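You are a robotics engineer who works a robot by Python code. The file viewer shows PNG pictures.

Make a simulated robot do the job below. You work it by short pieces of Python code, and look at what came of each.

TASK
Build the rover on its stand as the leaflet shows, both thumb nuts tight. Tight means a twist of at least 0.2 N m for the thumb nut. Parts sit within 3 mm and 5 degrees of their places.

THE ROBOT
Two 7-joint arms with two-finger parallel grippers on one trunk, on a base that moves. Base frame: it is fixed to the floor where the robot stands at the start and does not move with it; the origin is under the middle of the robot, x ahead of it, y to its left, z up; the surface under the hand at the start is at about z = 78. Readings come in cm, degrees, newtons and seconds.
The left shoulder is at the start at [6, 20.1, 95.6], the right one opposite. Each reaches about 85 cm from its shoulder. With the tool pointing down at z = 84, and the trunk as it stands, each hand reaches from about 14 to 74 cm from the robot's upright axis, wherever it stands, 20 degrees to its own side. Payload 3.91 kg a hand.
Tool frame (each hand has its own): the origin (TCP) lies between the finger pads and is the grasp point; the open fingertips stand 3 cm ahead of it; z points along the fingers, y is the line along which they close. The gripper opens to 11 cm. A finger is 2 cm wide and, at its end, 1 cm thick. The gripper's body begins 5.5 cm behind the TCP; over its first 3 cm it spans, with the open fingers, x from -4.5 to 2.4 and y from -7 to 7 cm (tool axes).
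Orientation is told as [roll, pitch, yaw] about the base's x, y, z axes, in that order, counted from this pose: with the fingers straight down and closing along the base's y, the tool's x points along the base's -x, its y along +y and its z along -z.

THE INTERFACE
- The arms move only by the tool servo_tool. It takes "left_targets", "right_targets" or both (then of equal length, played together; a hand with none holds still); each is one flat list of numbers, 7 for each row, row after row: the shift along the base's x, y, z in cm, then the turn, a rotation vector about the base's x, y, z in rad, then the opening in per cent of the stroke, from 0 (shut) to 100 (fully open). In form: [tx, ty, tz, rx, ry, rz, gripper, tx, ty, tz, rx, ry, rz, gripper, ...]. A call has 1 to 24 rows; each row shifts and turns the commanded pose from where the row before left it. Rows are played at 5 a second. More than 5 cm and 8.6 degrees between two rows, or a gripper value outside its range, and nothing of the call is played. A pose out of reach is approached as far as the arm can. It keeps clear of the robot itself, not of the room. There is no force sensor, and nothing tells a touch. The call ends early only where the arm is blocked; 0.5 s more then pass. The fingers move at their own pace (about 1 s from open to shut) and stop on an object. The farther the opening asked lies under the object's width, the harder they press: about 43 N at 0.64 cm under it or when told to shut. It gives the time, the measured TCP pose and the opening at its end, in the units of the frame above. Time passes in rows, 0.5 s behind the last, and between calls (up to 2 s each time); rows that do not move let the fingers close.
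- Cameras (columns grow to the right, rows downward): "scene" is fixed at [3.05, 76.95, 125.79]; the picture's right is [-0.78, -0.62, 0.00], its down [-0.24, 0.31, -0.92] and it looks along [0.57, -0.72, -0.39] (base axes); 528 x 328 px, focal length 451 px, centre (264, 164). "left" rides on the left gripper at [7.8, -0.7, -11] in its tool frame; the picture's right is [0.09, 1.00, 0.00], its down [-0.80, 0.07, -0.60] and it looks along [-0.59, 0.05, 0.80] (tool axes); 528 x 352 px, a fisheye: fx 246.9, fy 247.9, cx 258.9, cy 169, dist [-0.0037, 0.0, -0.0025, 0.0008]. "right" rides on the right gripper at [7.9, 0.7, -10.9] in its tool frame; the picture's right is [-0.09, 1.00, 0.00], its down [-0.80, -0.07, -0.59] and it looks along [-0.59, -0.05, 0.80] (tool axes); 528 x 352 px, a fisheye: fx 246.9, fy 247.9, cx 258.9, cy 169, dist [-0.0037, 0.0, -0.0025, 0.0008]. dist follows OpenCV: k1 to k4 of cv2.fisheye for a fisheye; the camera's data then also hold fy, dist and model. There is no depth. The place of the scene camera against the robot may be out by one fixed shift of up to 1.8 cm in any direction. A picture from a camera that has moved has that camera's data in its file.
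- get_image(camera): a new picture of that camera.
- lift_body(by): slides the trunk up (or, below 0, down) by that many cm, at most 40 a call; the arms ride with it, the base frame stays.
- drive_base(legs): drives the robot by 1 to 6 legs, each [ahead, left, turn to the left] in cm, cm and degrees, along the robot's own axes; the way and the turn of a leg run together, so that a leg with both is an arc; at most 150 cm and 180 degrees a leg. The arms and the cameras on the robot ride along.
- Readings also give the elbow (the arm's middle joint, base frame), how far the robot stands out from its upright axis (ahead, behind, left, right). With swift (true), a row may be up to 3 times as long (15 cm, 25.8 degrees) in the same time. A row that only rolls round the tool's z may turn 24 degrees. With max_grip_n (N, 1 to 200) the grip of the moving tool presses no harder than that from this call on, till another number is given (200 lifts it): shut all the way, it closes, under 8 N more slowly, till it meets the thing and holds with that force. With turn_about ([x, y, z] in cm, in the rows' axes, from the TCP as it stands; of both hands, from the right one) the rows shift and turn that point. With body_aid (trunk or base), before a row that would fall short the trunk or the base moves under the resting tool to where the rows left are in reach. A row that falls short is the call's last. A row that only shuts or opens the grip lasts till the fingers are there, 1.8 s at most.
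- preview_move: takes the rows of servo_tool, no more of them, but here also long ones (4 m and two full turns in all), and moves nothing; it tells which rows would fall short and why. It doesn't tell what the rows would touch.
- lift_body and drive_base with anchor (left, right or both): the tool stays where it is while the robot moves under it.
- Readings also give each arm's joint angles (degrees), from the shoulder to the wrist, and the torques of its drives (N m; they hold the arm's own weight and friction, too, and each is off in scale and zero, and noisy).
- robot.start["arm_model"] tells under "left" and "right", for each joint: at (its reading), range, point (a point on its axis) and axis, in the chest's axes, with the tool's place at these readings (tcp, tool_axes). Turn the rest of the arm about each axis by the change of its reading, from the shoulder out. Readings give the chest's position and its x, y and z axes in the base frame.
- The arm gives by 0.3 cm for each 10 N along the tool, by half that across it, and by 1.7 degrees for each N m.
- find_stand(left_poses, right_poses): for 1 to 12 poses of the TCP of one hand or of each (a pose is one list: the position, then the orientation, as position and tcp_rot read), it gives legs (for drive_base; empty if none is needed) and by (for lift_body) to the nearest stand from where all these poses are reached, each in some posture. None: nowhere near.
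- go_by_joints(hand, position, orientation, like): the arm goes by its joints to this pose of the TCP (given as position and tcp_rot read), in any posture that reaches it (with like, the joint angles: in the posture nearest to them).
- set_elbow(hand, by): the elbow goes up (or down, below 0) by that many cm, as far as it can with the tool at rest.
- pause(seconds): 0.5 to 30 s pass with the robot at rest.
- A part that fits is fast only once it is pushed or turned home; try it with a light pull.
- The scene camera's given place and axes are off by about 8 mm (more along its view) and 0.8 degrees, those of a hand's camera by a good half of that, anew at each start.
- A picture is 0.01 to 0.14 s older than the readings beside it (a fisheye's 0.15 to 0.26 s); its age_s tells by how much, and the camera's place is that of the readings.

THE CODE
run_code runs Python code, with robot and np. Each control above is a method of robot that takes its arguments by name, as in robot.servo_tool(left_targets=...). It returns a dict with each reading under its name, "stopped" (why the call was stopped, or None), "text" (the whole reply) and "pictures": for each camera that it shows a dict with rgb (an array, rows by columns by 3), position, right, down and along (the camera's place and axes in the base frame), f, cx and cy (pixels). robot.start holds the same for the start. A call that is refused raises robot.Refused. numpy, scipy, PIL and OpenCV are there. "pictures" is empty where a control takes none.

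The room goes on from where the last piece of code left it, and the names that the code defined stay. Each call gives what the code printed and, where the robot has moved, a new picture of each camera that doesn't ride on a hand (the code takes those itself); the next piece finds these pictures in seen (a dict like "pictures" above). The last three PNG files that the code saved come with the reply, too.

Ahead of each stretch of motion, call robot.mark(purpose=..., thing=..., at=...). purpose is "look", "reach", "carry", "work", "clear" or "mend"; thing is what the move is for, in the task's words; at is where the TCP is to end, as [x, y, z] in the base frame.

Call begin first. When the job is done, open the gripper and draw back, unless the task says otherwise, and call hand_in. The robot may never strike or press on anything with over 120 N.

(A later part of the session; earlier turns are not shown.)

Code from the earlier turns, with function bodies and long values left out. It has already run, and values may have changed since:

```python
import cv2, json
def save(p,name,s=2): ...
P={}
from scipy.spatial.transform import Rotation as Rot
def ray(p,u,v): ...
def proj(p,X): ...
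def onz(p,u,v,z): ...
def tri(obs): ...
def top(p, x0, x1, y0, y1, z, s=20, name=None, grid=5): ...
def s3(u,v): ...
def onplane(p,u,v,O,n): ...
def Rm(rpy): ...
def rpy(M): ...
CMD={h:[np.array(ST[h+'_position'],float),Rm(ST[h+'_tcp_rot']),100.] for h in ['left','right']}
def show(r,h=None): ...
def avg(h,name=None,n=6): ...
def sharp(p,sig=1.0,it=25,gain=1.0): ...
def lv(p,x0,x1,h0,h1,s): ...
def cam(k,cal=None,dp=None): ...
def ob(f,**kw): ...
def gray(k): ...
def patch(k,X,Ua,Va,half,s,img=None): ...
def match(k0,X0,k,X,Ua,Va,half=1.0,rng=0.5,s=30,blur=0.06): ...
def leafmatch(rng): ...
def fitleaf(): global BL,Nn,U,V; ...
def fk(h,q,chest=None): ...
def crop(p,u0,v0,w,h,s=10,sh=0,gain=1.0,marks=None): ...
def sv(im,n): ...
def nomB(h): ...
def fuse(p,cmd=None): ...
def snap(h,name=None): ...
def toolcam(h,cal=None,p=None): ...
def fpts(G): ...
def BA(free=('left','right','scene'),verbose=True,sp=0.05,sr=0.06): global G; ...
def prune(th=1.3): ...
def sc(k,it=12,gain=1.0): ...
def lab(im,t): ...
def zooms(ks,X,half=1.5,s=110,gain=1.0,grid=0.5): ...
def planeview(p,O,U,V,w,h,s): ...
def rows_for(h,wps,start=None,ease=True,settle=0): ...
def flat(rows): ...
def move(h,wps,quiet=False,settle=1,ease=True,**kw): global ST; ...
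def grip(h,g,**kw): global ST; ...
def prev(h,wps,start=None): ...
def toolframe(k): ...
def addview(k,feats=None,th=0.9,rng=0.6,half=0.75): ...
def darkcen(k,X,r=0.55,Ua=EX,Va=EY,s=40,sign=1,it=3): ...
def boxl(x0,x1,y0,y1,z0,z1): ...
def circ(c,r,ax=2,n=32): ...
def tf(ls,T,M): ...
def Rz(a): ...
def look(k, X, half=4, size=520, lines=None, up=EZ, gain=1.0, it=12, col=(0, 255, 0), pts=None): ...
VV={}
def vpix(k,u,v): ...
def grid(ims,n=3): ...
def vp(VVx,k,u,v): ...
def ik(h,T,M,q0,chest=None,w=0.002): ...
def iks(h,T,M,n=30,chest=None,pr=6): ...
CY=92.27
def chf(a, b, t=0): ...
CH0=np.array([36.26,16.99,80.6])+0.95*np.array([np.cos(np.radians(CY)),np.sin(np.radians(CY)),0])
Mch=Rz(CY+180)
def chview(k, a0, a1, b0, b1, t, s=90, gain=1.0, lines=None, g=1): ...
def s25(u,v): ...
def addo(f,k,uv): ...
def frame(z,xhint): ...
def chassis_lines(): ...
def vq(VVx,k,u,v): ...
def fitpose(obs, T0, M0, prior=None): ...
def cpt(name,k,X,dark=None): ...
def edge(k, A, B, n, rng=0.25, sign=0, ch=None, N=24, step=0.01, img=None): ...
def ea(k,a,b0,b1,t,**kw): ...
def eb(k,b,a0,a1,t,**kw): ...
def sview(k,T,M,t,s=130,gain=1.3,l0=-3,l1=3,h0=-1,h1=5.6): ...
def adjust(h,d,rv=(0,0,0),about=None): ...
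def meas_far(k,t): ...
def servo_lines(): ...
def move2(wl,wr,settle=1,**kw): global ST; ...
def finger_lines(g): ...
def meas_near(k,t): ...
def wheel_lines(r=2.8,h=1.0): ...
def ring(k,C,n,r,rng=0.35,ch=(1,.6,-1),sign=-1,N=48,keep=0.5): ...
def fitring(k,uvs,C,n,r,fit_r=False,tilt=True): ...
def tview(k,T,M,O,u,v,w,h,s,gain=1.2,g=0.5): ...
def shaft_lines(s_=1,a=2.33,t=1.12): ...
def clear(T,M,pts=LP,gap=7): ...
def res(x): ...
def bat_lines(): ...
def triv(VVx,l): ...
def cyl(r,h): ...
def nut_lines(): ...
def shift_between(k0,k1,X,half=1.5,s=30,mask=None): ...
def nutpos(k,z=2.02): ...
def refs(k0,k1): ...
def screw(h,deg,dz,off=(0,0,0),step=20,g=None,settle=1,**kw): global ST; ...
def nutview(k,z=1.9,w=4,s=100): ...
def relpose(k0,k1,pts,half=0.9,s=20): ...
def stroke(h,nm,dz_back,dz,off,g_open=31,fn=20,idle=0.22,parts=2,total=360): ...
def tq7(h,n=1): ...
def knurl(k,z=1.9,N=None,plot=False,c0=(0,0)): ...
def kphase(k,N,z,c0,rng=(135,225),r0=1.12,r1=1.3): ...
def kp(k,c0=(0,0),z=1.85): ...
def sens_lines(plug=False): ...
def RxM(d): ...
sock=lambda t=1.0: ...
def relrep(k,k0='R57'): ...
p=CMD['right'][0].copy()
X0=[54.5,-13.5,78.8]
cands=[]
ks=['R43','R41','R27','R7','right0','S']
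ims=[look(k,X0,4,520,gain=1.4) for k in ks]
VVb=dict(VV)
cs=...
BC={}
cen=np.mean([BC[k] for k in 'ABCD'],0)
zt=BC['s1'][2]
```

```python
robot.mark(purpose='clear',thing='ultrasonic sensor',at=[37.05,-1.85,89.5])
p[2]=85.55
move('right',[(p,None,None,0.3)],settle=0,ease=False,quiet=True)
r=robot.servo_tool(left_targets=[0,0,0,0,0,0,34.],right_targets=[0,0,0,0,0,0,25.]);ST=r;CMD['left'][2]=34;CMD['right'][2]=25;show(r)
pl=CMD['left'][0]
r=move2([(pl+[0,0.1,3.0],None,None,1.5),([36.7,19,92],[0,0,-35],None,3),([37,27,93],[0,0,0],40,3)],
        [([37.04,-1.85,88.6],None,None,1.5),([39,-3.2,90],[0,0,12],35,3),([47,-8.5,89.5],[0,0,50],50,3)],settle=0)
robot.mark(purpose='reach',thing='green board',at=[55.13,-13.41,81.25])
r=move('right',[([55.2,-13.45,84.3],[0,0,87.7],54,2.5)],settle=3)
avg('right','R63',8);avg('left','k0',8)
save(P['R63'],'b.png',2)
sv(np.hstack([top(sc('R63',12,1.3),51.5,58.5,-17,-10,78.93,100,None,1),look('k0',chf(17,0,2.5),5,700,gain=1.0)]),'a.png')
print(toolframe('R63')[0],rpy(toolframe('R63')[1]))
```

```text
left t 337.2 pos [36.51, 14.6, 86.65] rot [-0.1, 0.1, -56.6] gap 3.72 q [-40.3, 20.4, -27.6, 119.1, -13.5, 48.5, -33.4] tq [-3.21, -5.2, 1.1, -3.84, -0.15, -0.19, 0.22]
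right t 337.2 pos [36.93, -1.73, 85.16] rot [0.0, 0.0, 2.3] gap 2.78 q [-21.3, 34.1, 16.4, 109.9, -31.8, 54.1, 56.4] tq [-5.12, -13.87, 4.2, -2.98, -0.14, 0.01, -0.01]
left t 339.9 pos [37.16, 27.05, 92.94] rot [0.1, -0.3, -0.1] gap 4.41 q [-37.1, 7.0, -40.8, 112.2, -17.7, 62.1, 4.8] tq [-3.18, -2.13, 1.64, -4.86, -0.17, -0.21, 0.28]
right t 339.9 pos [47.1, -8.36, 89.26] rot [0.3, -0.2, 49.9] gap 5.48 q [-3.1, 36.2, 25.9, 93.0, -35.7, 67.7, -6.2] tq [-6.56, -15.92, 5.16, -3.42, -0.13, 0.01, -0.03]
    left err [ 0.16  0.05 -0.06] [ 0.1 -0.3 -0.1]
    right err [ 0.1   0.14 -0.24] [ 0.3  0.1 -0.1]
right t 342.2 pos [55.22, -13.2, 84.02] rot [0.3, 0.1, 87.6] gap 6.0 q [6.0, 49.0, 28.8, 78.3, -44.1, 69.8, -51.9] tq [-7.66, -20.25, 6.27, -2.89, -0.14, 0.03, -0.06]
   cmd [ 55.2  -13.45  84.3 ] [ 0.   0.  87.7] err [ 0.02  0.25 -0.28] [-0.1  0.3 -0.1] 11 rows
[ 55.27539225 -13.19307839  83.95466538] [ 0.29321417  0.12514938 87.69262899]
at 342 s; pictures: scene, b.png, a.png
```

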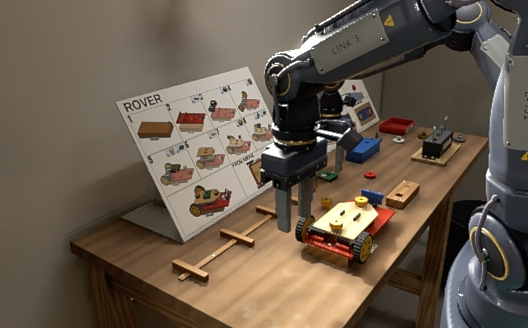

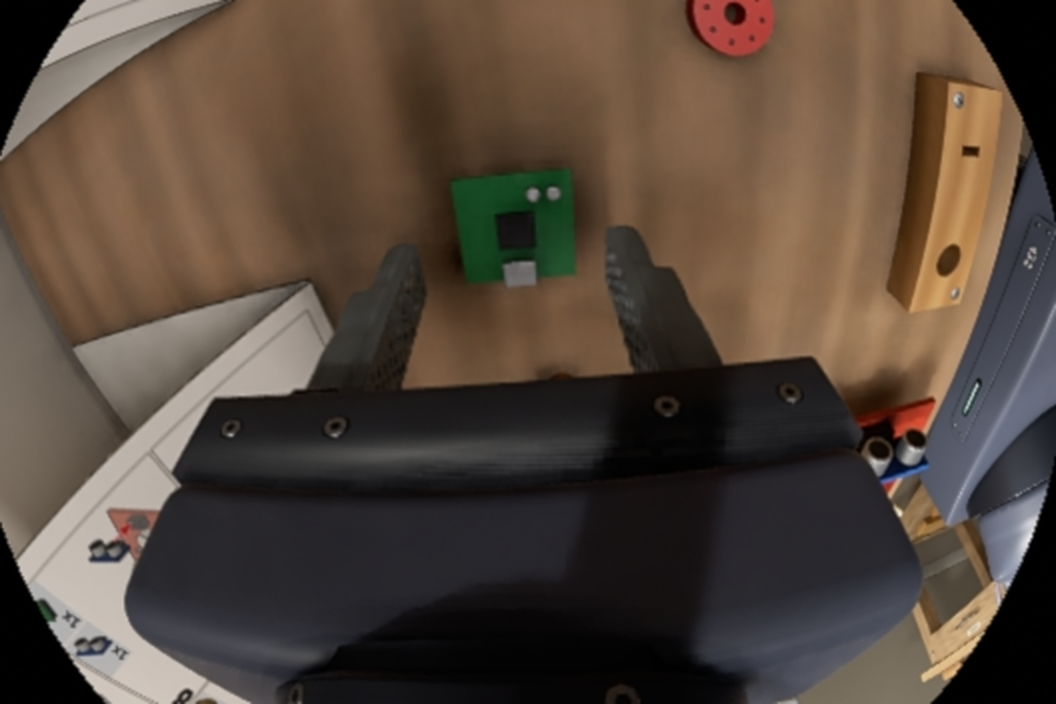

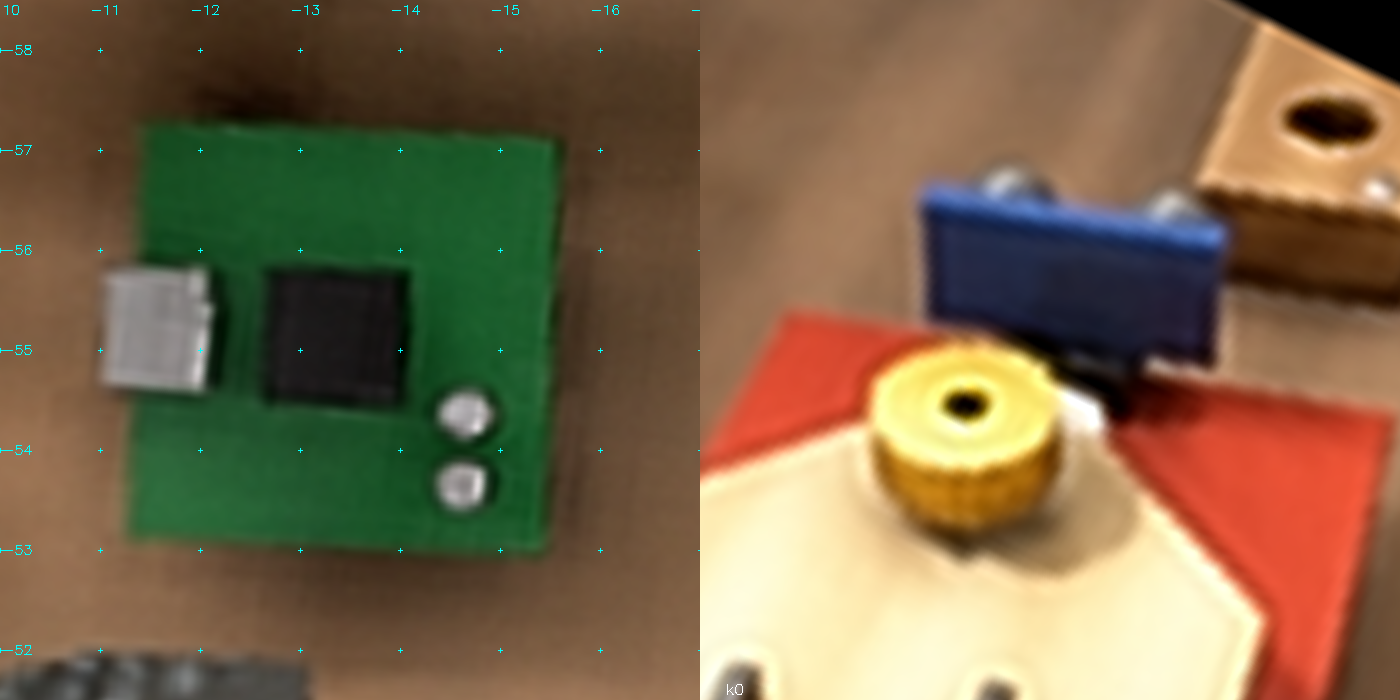

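```python
r=move('right',[([55.05,-13.67,81.5],[-0.25,-0.1,88.0],50,1.2)],settle=3)
avg('right','R64',8)
T,M=toolframe('R64');print(T,rpy(M))
sv(tview('R64',T,M,[3.5,-3.5,T[2]-78.93],[0,1,0],[-1,0,0],7,7,110,1.6,1),'a.png')
```

```text
right t 343.7 pos [55.22, -13.46, 81.22] rot [0.0, -0.1, 88.3] gap 5.48 q [7.1, 50.7, 27.6, 80.3, -45.5, 65.7, -51.7] tq [-7.55, -20.14, 6.53, -2.94, -0.11, 0.07, -0.06]
   cmd [ 55.05 -13.67  81.5 ] [-0.2 -0.1 88. ] err [ 0.17  0.21 -0.28] [0.  0.2 0.3] 7 rows
[ 55.16540313 -13.5011959   81.20457714] [-2.72953654e-02 -6.39158523e-02  8.82912823e+01]
at 344 s; pictures: scene, a.png
```

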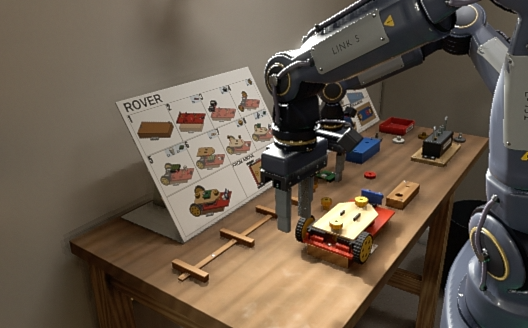

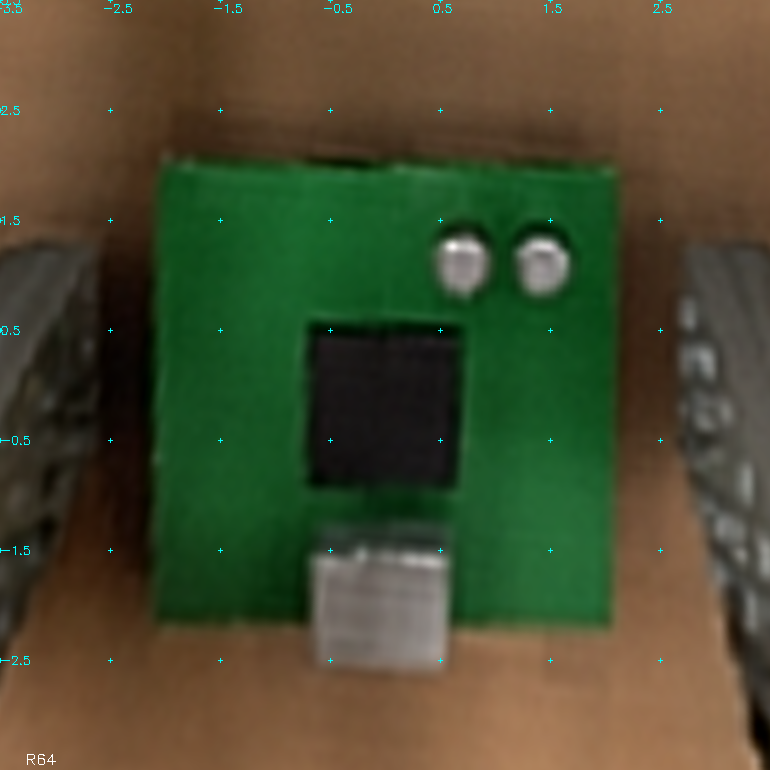

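```python
r=grip('right',0)
avg('right','R65',6)
T,M=toolframe('R65');zb=T[2]-78.93;print(T)
HC=chf(8.6,0.0,2.58);print(HC)
Mb=Rm([-0.2,-0.1,CY-0.2]);Tt=HC-Rm([0,0,CY])@np.array([-0.1,0,3.25]);print(Tt)
if 3.85<r['right_finger_gap']<4.3:
    robot.mark(purpose='carry',thing='green board',at=list(np.round(Tt,2)))
    r=move('right',[([54.7,-13.2,85.0],None,None,2),([51,-8,89.5],None,None,3),([41,4.5,90.8],Mb,None,3),(Tt+[0,-0.15,3.85],Mb,None,2.5)],settle=3)
    avg('right','R66',8);avg('left','k1',8)
    T,M=toolframe('R66');print(T,rpy(M))
    sv(np.hstack([tview(k,*toolframe(k),[3.5,-3.5,zb],[0,1,0],[-1,0,0],7,7,80,g_,1) for k,g_ in [('R65',1.6),('R66',1.0)]]),'a.png')
    sv(chview('R66',5,16,-5,5,3.1,80,1.0),'c.png');save(P['R66'],'b.png',2)
```

```text
right t 345.0 pos [55.06, -13.43, 81.2] rot [0.1, -0.2, 88.3] gap 4.12 q [7.6, 50.9, 28.7, 80.2, -46.1, 66.3, -51.3] tq [-7.43, -18.22, 5.76, -2.86, -0.13, 0.05, -0.08]
[ 55.05008776 -13.37468276  81.23205142]
[36.56300587  9.34600318 83.28      ]
[36.56696673  9.24608165 86.53      ]
right t 349.5 pos [36.52, 9.28, 90.1] rot [-0.2, 0.0, 92.1] gap 4.12 q [-23.1, 46.0, 35.5, 93.1, -39.3, 70.5, -17.8] tq [-5.6, -16.17, 6.16, -3.67, -0.08, 0.15, -0.09]
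   cmd [36.57  9.1  90.38] [-0.2 -0.1 92.1] err [-0.05  0.18 -0.28] [-0.1 -0.   0. ] 18 rows
[36.60935025  9.27457604 90.08356164] [-1.40219943e-01 -3.89830207e-02  9.21558435e+01]
at 349 s; pictures: scene, a.png, c.png, b.png
```

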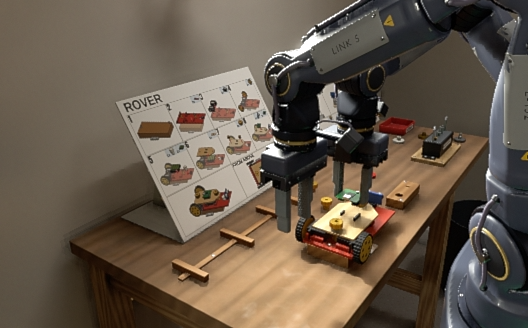

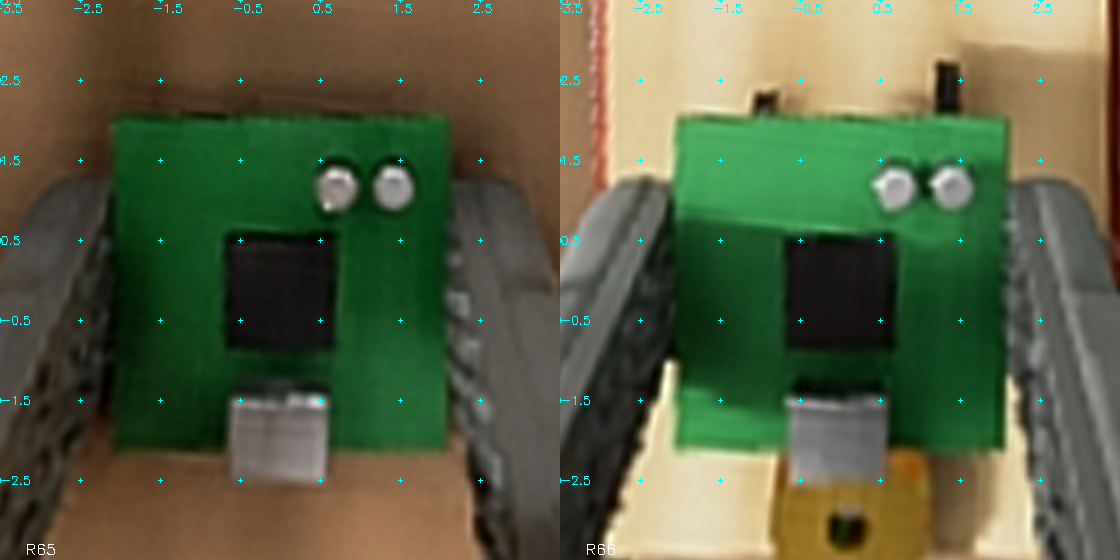

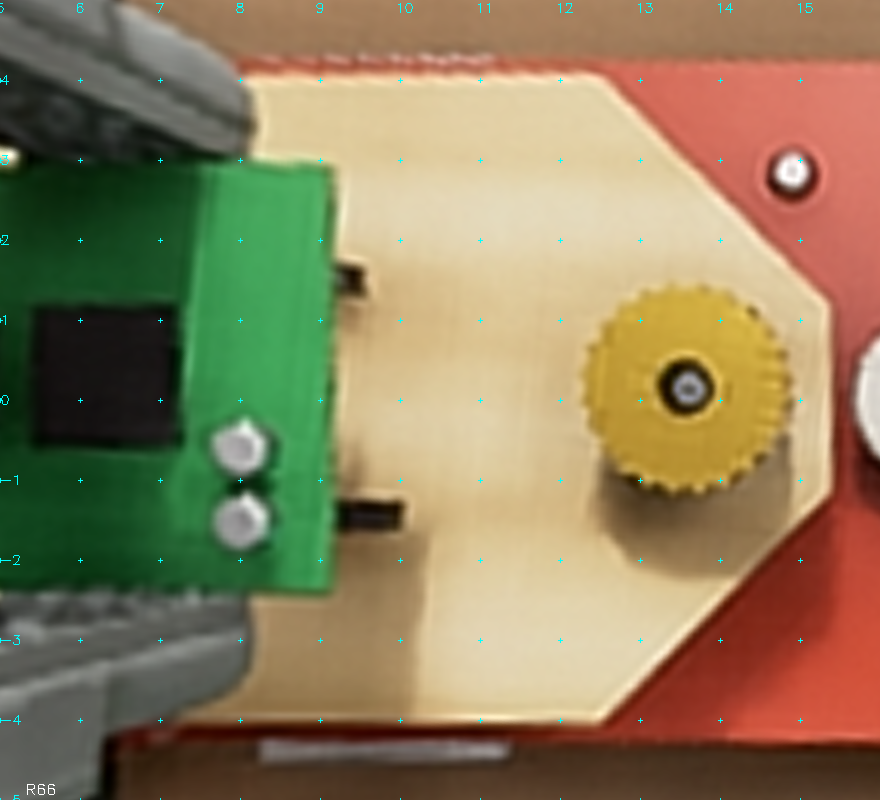

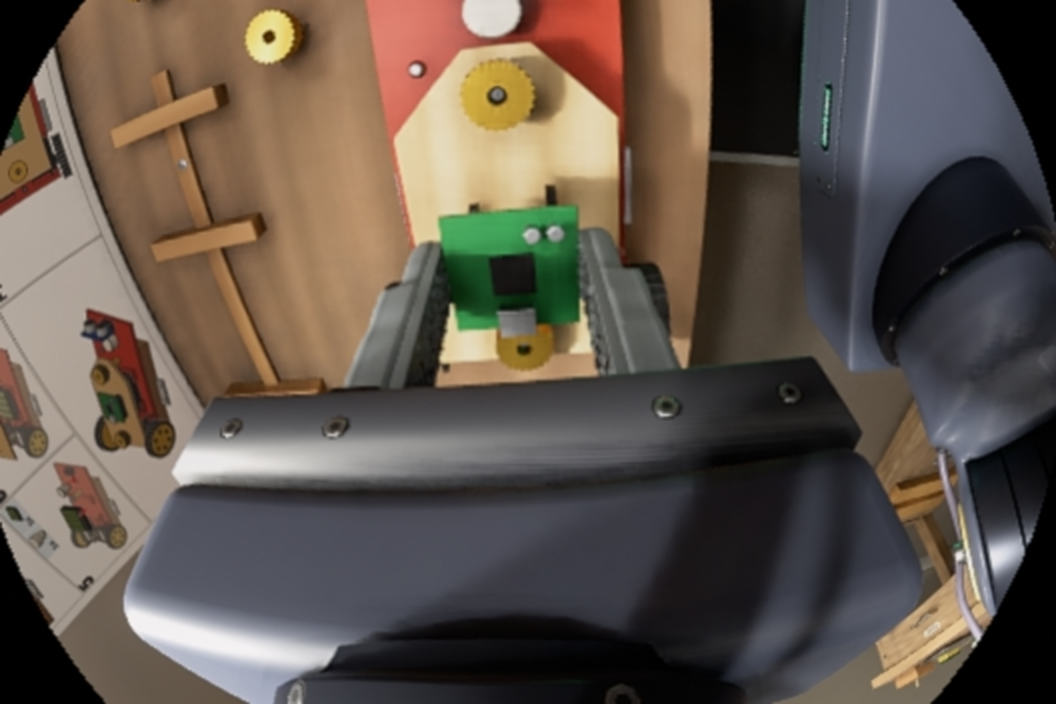

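```python
def ab(X): 
    d=np.array(X)-CH0;return np.round([d@Mch[:,0],d@Mch[:,1],d[2]],2)
for k in ['R66','R54','R47']:
    for a in (13.8,3.4):
        try:
            X,d=darkcen(k,chf(a,0.05,4.03),0.55);print(k,a,ab(X),round(d,2))
        except Exception as e: print(k,a,'x')
def strips(a0,b0,h=0.55,L=(1.22,0.72),w=0.17):
    ls=[]
    for b,l in [(-1.5,L[0]),(1.5,L[1])]:
        ls+=tf(boxl(-l,l,-w,w,0,h),chf(a0,b0+b,2.56),Mch)
    return ls
ims=[look(k,chf(8.6,0,2.8),3,520,lines=strips(a0,b0),gain=1.0) for k,a0,b0 in [('R66',8.55,0.035),('R54',8.5,0.05),('R47',8.6,0),('b3',8.6,0),('h2',8.6,0),('R46',8.5,0)]]
sv(np.vstack([np.hstack(ims[:3]),np.hstack(ims[3:])]),'a.png')
```

```text
R66 13.8 [13.66  0.11  4.03] 0.56
R66 3.4 [3.17 0.13 4.03] 0.58
R54 13.8 [13.7   0.15  4.03] 0.58
R54 3.4 [3.1  0.74 4.03] 0.56
R47 13.8 [13.83  0.18  4.03] 0.73
code23:6: RuntimeWarning: invalid value encountered in divide
  bg=np.median(g[(rr>r*0.85)&(rr<=r)]); lo=np.percentile(g[rr<r],5); w=np.clip(((bg+lo)/2-g)/abs(bg-lo)*5+.5,0,1)*(rr<r)
R47 3.4 [nan nan nan] nan
at 349 s; pictures: a.png
```

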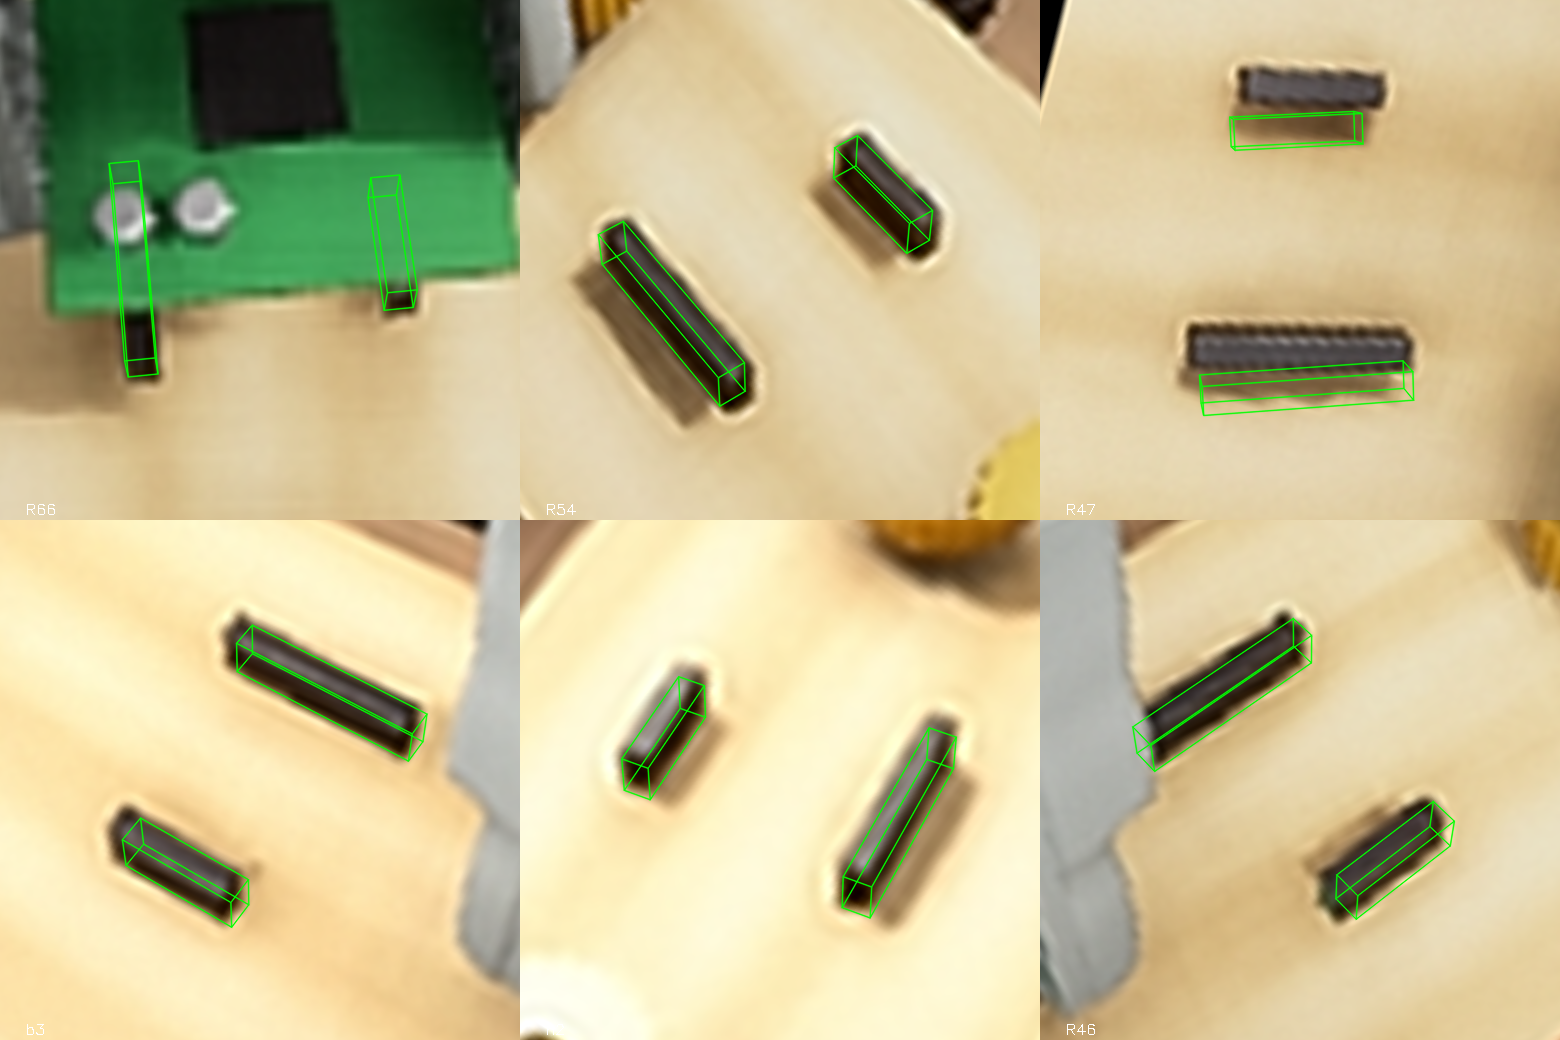

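```python
HCr=chf(8.53,0.035,2.58);BT=np.array([-0.08,0.02,3.27])
T,M=toolframe('R66');d=HCr-(T+M@BT);print(d)
p,Mn=adjust('right',[d[0],d[1],-2.65],(0,0,0.5))
r=move('right',[(p,Mn,None,1.2)],settle=3)
avg('right','R67',8);avg('left','k2',8)
ptsD=[chf(13.7,0.1,4.0),chf(12.4,4.0,2.55),chf(12.4,-4.0,2.55),chf(15.3,1.2,2.55),chf(15.3,-1.2,2.55),chf(14.5,3.5,0.3)]
x,e=relpose('R66','R67',ptsD);T,M=toolframe('R67');print(np.round(x,3),e,rpy(M))
print('board',ab(T+x[:3]+M@BT),'target',ab(HCr))
sv(np.hstack([tview('R67',T,M,[3.5,-3.5,zb],[0,1,0],[-1,0,0],7,7,90,1.0,1),look('k2',chf(8.6,0,3.3),3.5,630,gain=1.0)]),'a.png')
```

```text
[ 9.37444950e-04  6.10431525e-02 -3.53357768e+00]
right t 351.0 pos [36.58, 9.26, 87.47] rot [-0.1, -0.1, 92.6] gap 4.12 q [-23.0, 48.1, 34.1, 95.0, -41.1, 66.9, -17.0] tq [-5.55, -16.91, 6.26, -3.23, -0.11, 0.08, -0.07]
   cmd [36.57  9.16 87.73] [-0.2 -0.1 92.6] err [ 0.01  0.1  -0.26] [-0.   0.1  0. ] 7 rows
[-0.041 -0.048  0.082 -0.009  0.015  0.001] 0.12802225940734688 [-4.90557997e-02 -1.55737221e-02  9.26774704e+01]
board [ 8.58 -0.01  3.51] target [8.53 0.04 2.58]
at 351 s; pictures: scene, a.png
```

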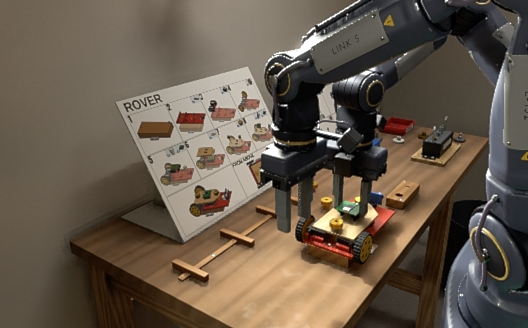

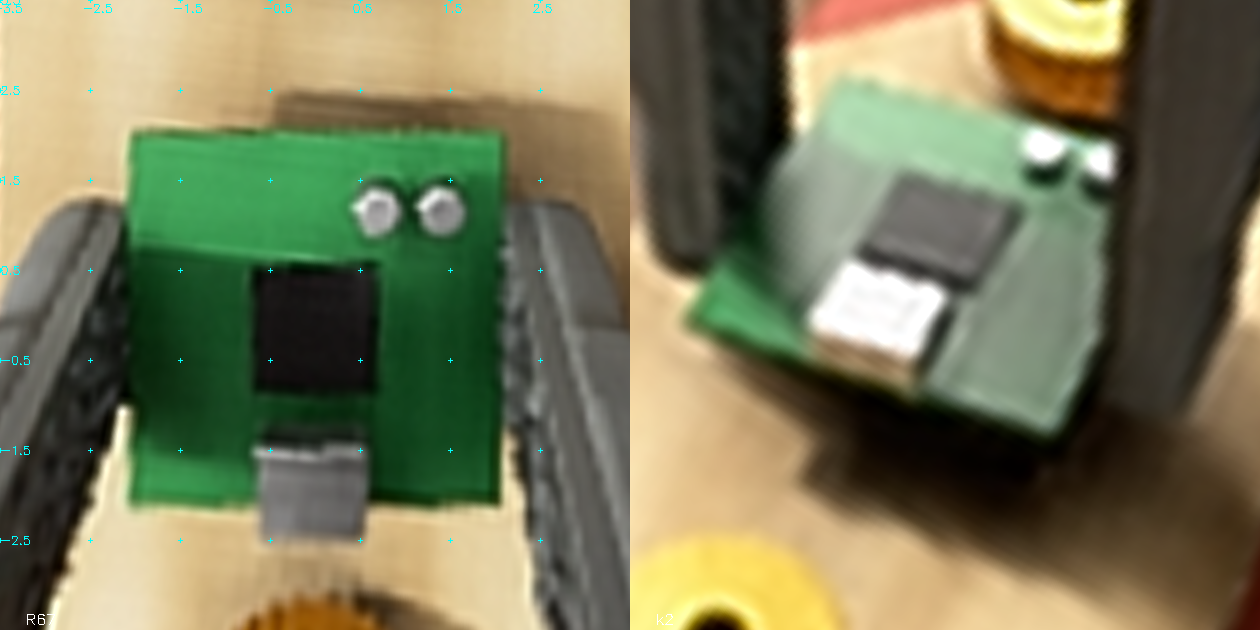

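```python
p,Mn=adjust('right',[0.04,0.05,-0.68])
r=move('right',[(p,Mn,None,0.3)],settle=3)
avg('right','R68',8);avg('left','k3',8)
def brep(k):
    x,e=relpose('R66',k,ptsD);T,M=toolframe(k);print(np.round(x,3),round(e,2),np.round(rpy(M),1),'board',ab(T+x[:3]+M@BT),'target',ab(HCr))
brep('R68');T,M=toolframe('R68')
sv(np.hstack([tview('R68',T,M,[3.5,-3.5,zb],[0,1,0],[-1,0,0],7,7,90,1.0,1),look('k3',chf(8.6,0,3.3),3.5,630,gain=1.0)]),'a.png')
```

```text
right t 352.3 pos [36.58, 9.28, 86.92] rot [-0.1, 0.0, 92.6] gap 4.12 q [-23.0, 48.7, 33.7, 95.3, -41.6, 66.0, -16.7] tq [-5.68, -16.55, 6.22, -3.24, -0.11, 0.04, -0.06]
   cmd [36.61  9.21 87.05] [-0.2 -0.1 92.6] err [-0.03  0.07 -0.13] [-0.1  0.1  0. ] 6 rows
[ 0.015 -0.047  0.015 -0.007  0.002 -0.013] 0.14 [-0.1  0.  92.7] board [8.55 0.01 2.87] target [8.53 0.04 2.58]
at 352 s; pictures: scene, a.png
```

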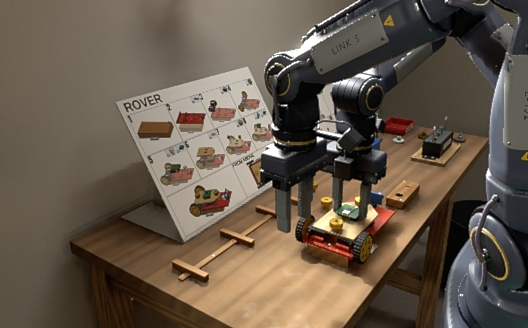

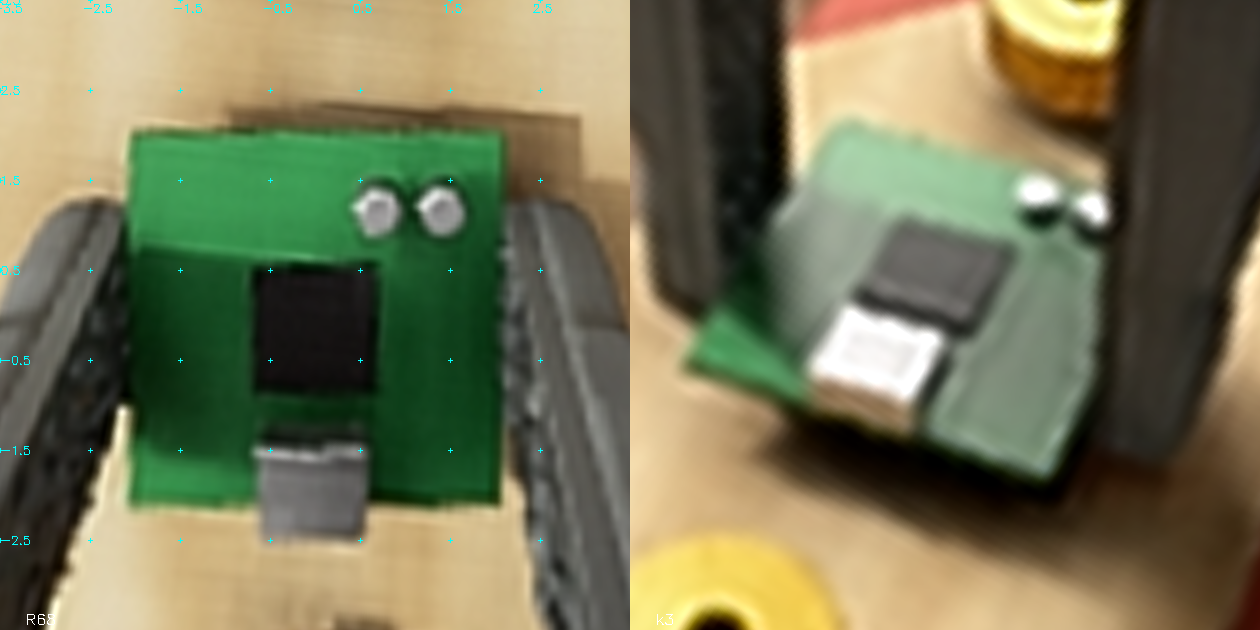

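```python
robot.mark(purpose='work',thing='green board',at=[36.6,9.3,86.55])
p,Mn=adjust('right',[0.0,0.0,-0.78])
r=move('right',[(p,Mn,None,0.2)],settle=3)
avg('right','R69',8);avg('left','k4',8)
brep('R69');T,M=toolframe('R69')
sv(np.hstack([tview('R69',T,M,[3.5,-3.5,zb],[0,1,0],[-1,0,0],7,7,90,1.0,1),look('k4',chf(8.6,0,3.3),3.5,630,gain=1.0)]),'a.png')
```

```text
right t 353.8 pos [36.63, 9.26, 86.68] rot [-0.1, -0.2, 92.6] gap 4.12 q [-22.4, 49.2, 34.5, 95.2, -42.2, 66.3, -16.4] tq [-4.27, -8.58, 2.69, -1.17, -0.22, -0.45, -0.06]
   cmd [36.61  9.21 86.27] [-0.2 -0.1 92.6] err [0.02 0.05 0.41] [0.1 0.1 0. ] 7 rows
[ 0.01  -0.004  0.03  -0.001  0.001 -0.003] 0.15 [-0.1 -0.1 92.7] board [8.57 0.03 2.69] target [8.53 0.04 2.58]
at 354 s; pictures: scene, a.png
```

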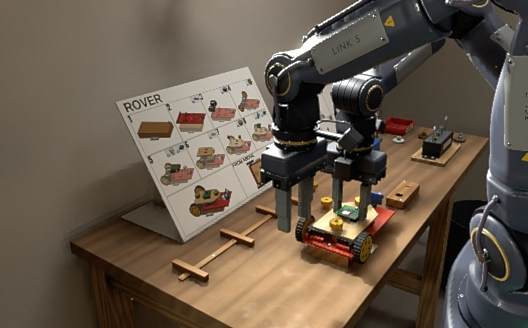

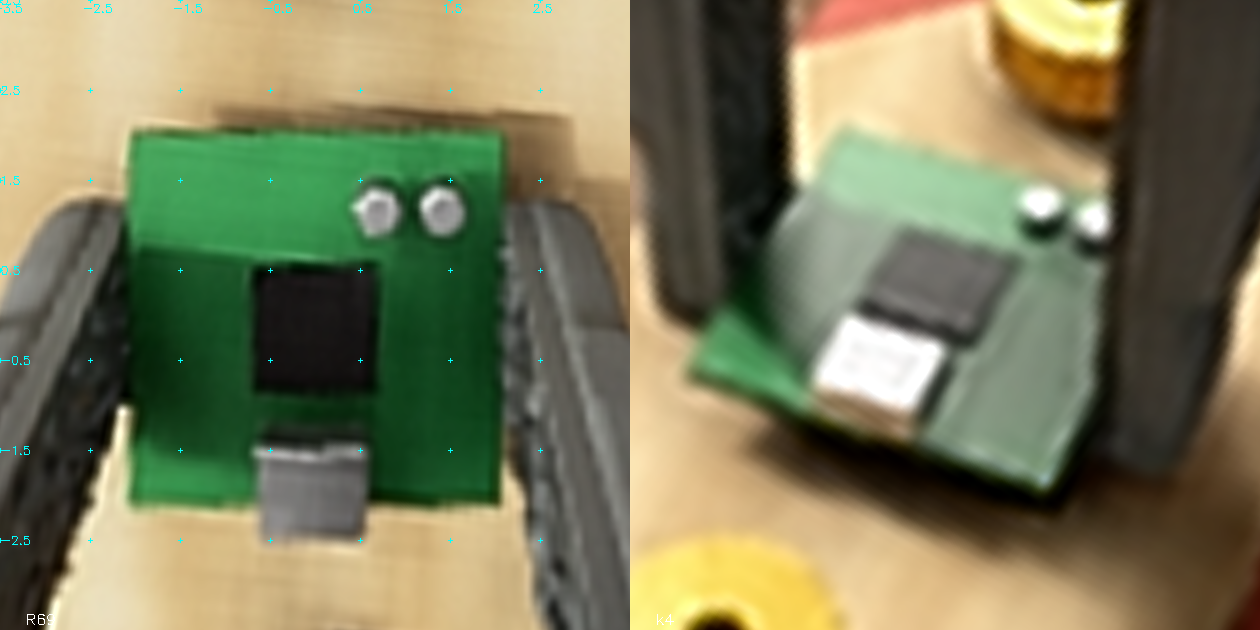

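```python
p=CMD['right'][0].copy();p[2]=87.12
r=move('right',[(p,None,None,0.3)],settle=3)
avg('right','R70',8);avg('left','k5',8)
brep('R70')
ptsT2=[[46.9,0.7,80.3],chf(9.5,-6.2,-2.4),[48.5,9.5,79],[48.5,4.5,79]]
for k in ['R68','R70']:
    for nm,pp in (('chassis',ptsD),('table',ptsT2)):
        x,e=relpose('R69',k,pp);print(nm,k,round(e,2),np.round(toolframe(k)[0]+x[:3]-toolframe('R69')[0],2))
T,M=toolframe('R70')
sv(np.hstack([look(k,chf(8.6,0,3.3),3.5,520,gain=1.0) for k in ['k3','k4','k5']]),'a.png')
```

```text
right t 355.1 pos [36.64, 9.27, 86.68] rot [0.0, -0.1, 92.6] gap 4.12 q [-22.4, 49.0, 34.5, 95.3, -42.1, 66.3, -16.4] tq [-6.33, -18.07, 7.12, -4.11, -0.17, 0.09, -0.04]
   cmd [36.61  9.21 87.12] [-0.2 -0.1 92.6] err [ 0.03  0.06 -0.44] [-0.   0.2  0. ] 6 rows
[ 0.001 -0.011  0.049 -0.001 -0.     0.008] 0.15 [-0.  -0.1 92.7] board [8.57 0.02 2.7 ] target [8.53 0.04 2.58]
chassis R68 0.09 [-0.02  0.03  0.18]
table R68 0.15 [-0.03  0.02  0.2 ]
chassis R70 0.06 [0.   0.01 0.  ]
table R70 0.08 [0.01 0.02 0.  ]
at 355 s; pictures: scene, a.png
```

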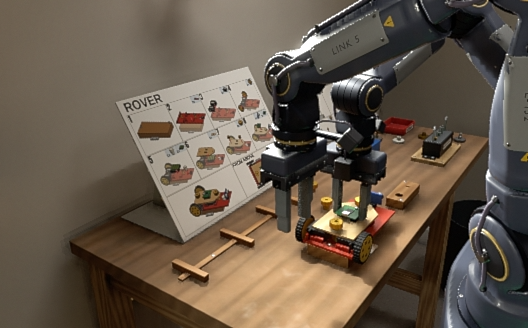

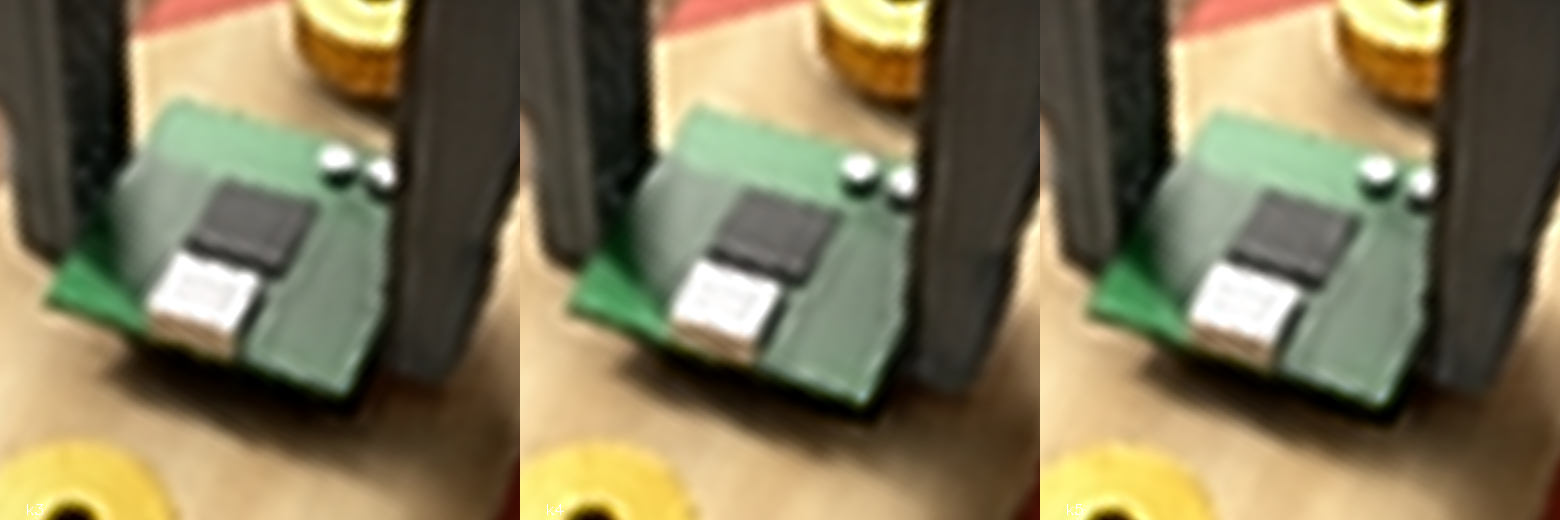

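```python
robot.mark(purpose='clear',thing='green board',at=[38,-12,97])
p[2]=86.86
move('right',[(p,None,None,0.3)],settle=0,ease=False,quiet=True)
grip('right',52)
r=move('right',[([36.6,9.2,90.3],None,None,1.8),([37,4,94.5],[0,0,80],70,3),([38,-10,96],[0,0,20],100,3),([38,-13,96],[0,0,2],100,3)],settle=3)
avg('right','R71',8);avg('left','k6',8);avg('scene','sc71',8)
save(P['R71'],'b.png',2)
sv(np.hstack([look('R71',chf(10,0,2),13,780,gain=1.1),look('k6',chf(9,0,2),13,780,gain=1.0)]),'a.png')
sv(look('sc71',[45,10,84],28,1000,gain=1.3),'c.png')
```

```text
right t 356.3 pos [36.67, 9.3, 86.63] rot [0.1, -0.1, 92.8] gap 5.73 q [-22.4, 49.2, 34.5, 95.2, -42.1, 66.3, -16.5] tq [-5.79, -16.31, 5.9, -2.91, -0.12, 0.07, -0.03]
right t 360.4 pos [38.19, -12.83, 95.81] rot [-0.2, 0.1, 2.0] gap 11.0 q [-8.2, 14.3, 18.2, 106.9, -23.9, 70.6, 34.5] tq [-4.01, -9.49, 3.98, -4.08, -0.12, 0.07, -0.06]
   cmd [ 38. -13.  96.] [0. 0. 2.] err [ 0.19  0.17 -0.19] [-0.2  0.1  0. ] 20 rows
at 360 s; pictures: scene, b.png, a.png, c.png
```

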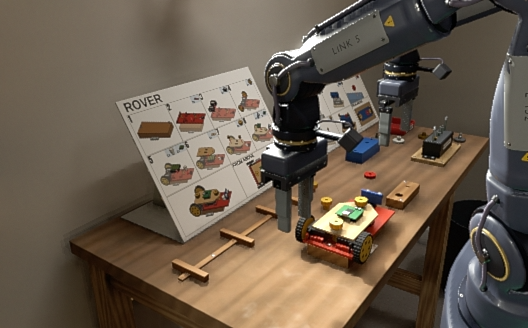

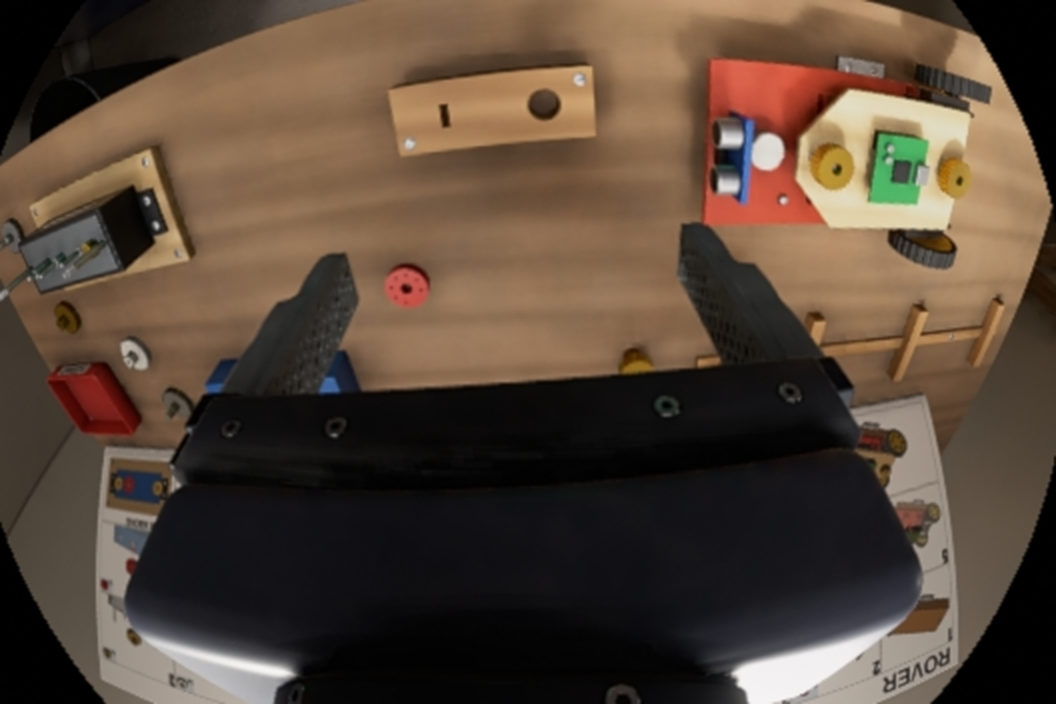

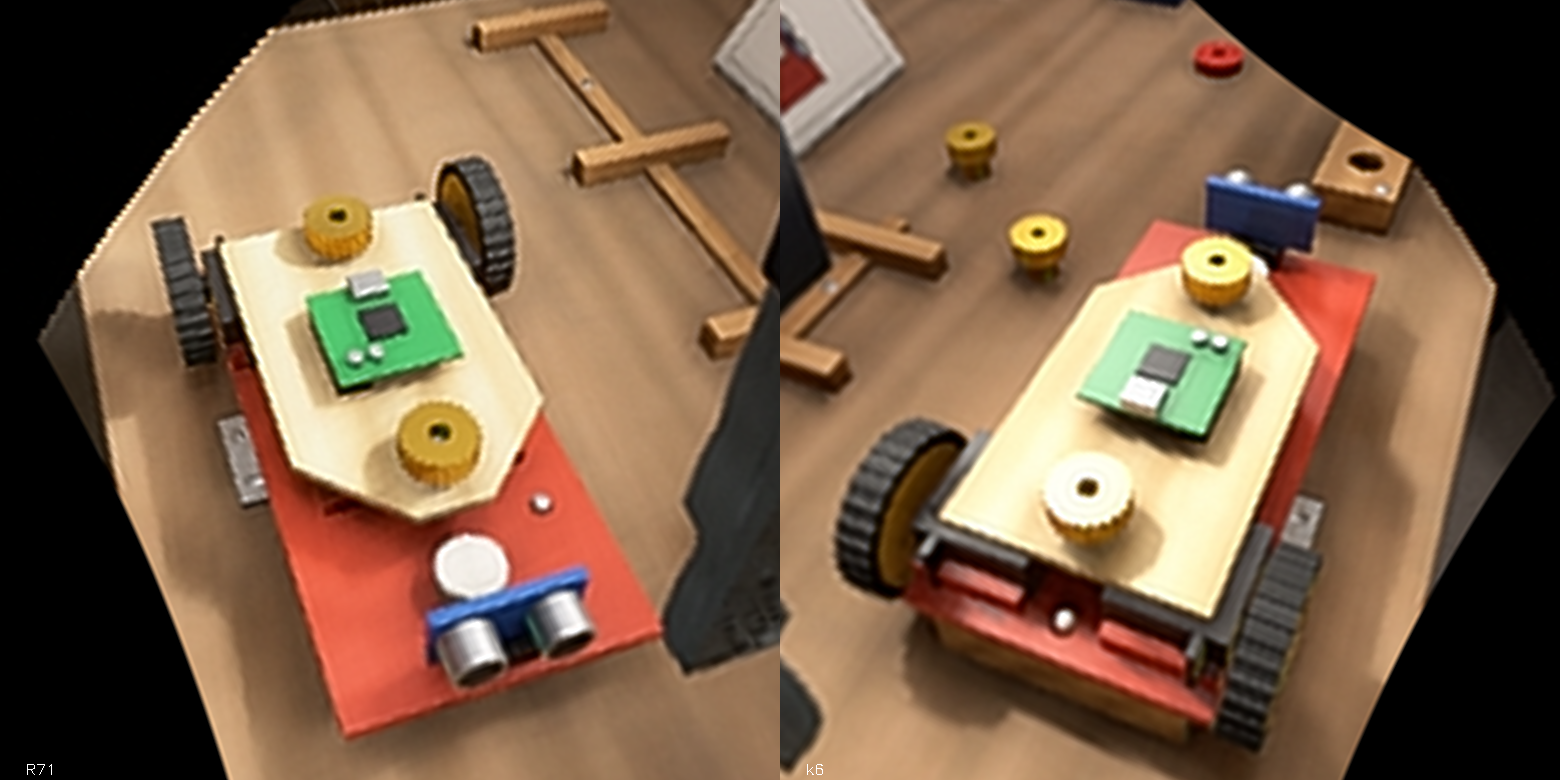

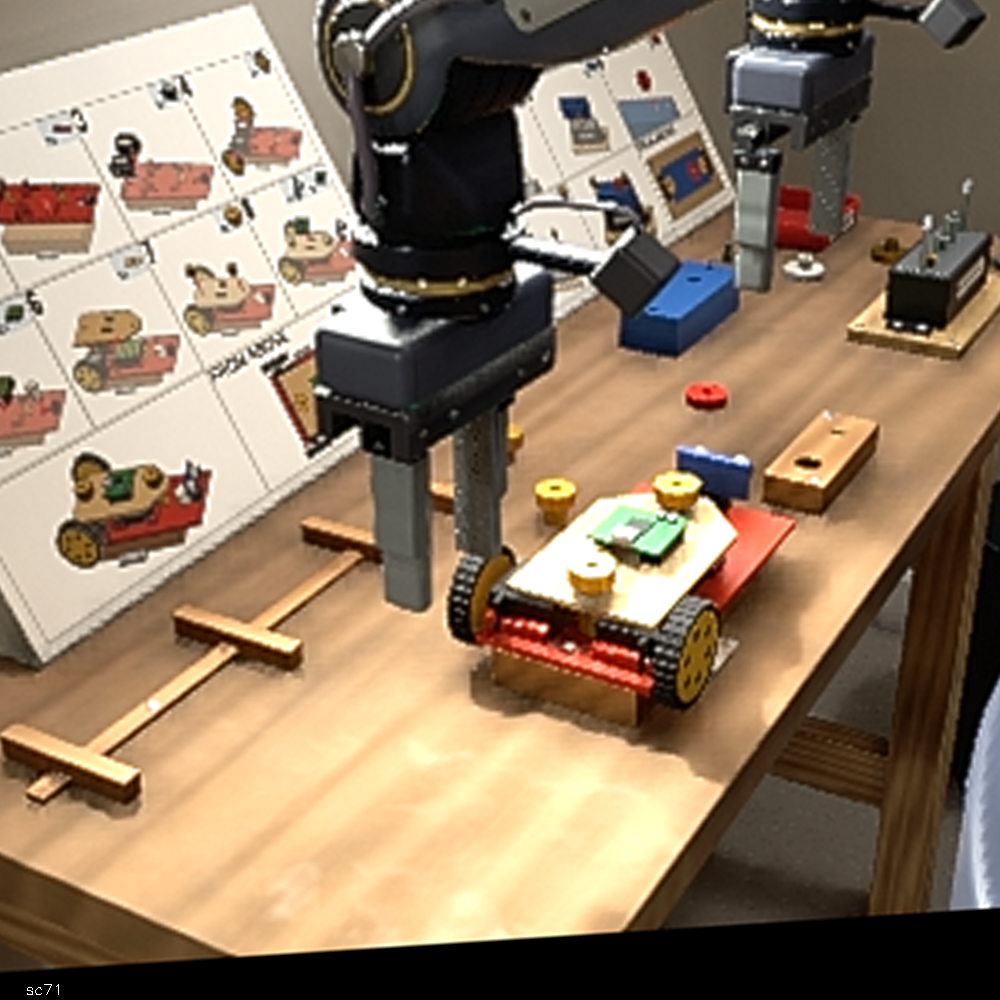

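```python
ptsF=[chf(12.4,4.0,2.55),chf(12.4,-4.0,2.55),chf(15.3,1.2,2.55),chf(14.5,3.5,0.3),chf(20,-5.4,0),chf(1.8,-4,2.55)]
Mz=Rot.from_rotvec([0,0,np.radians(CY-90)]).as_matrix()
ls=tf(sens_lines(),chf(19.08,0.07,1.17),Mz)+tf(boxl(-2.1,2.1,-2.1,2.1,0.85,1.03),chf(8.62,0.03,2.62),Mz)
for a in (3.36,13.85): ls+=tf(nut_lines(),chf(a,0.05,2.62),Mz)
sv(np.hstack([look('R71',chf(11.5,0,3),9.5,780,lines=ls,gain=1.1,col=(255,0,255)),look('k6',chf(10,0,3),8,780,lines=ls,gain=1.0,col=(255,0,255))]),'a.png')
s0=robot.start['pictures']['scene']['rgb'];s1=P['sc71']['rgb']
sv(cv2.resize(np.vstack([s0[60:320,100:500],s1[60:320,100:500]]),None,fx=2.6,fy=2.6,interpolation=cv2.INTER_CUBIC),'b.png')
show(ST)
```

```text
left t 360.4 pos [37.03, 27.02, 92.84] rot [0.1, -0.3, -0.2] gap 4.41 q [-37.2, 7.1, -40.7, 112.1, -17.6, 62.2, 4.8] tq [-2.56, -1.96, 1.6, -4.88, -0.15, -0.24, 0.23]
right t 360.4 pos [38.19, -12.83, 95.81] rot [-0.2, 0.1, 2.0] gap 11.0 q [-8.2, 14.3, 18.2, 106.9, -23.9, 70.6, 34.5] tq [-4.01, -9.49, 3.98, -4.08, -0.12, 0.07, -0.06]
at 360 s; pictures: a.png, b.png
```

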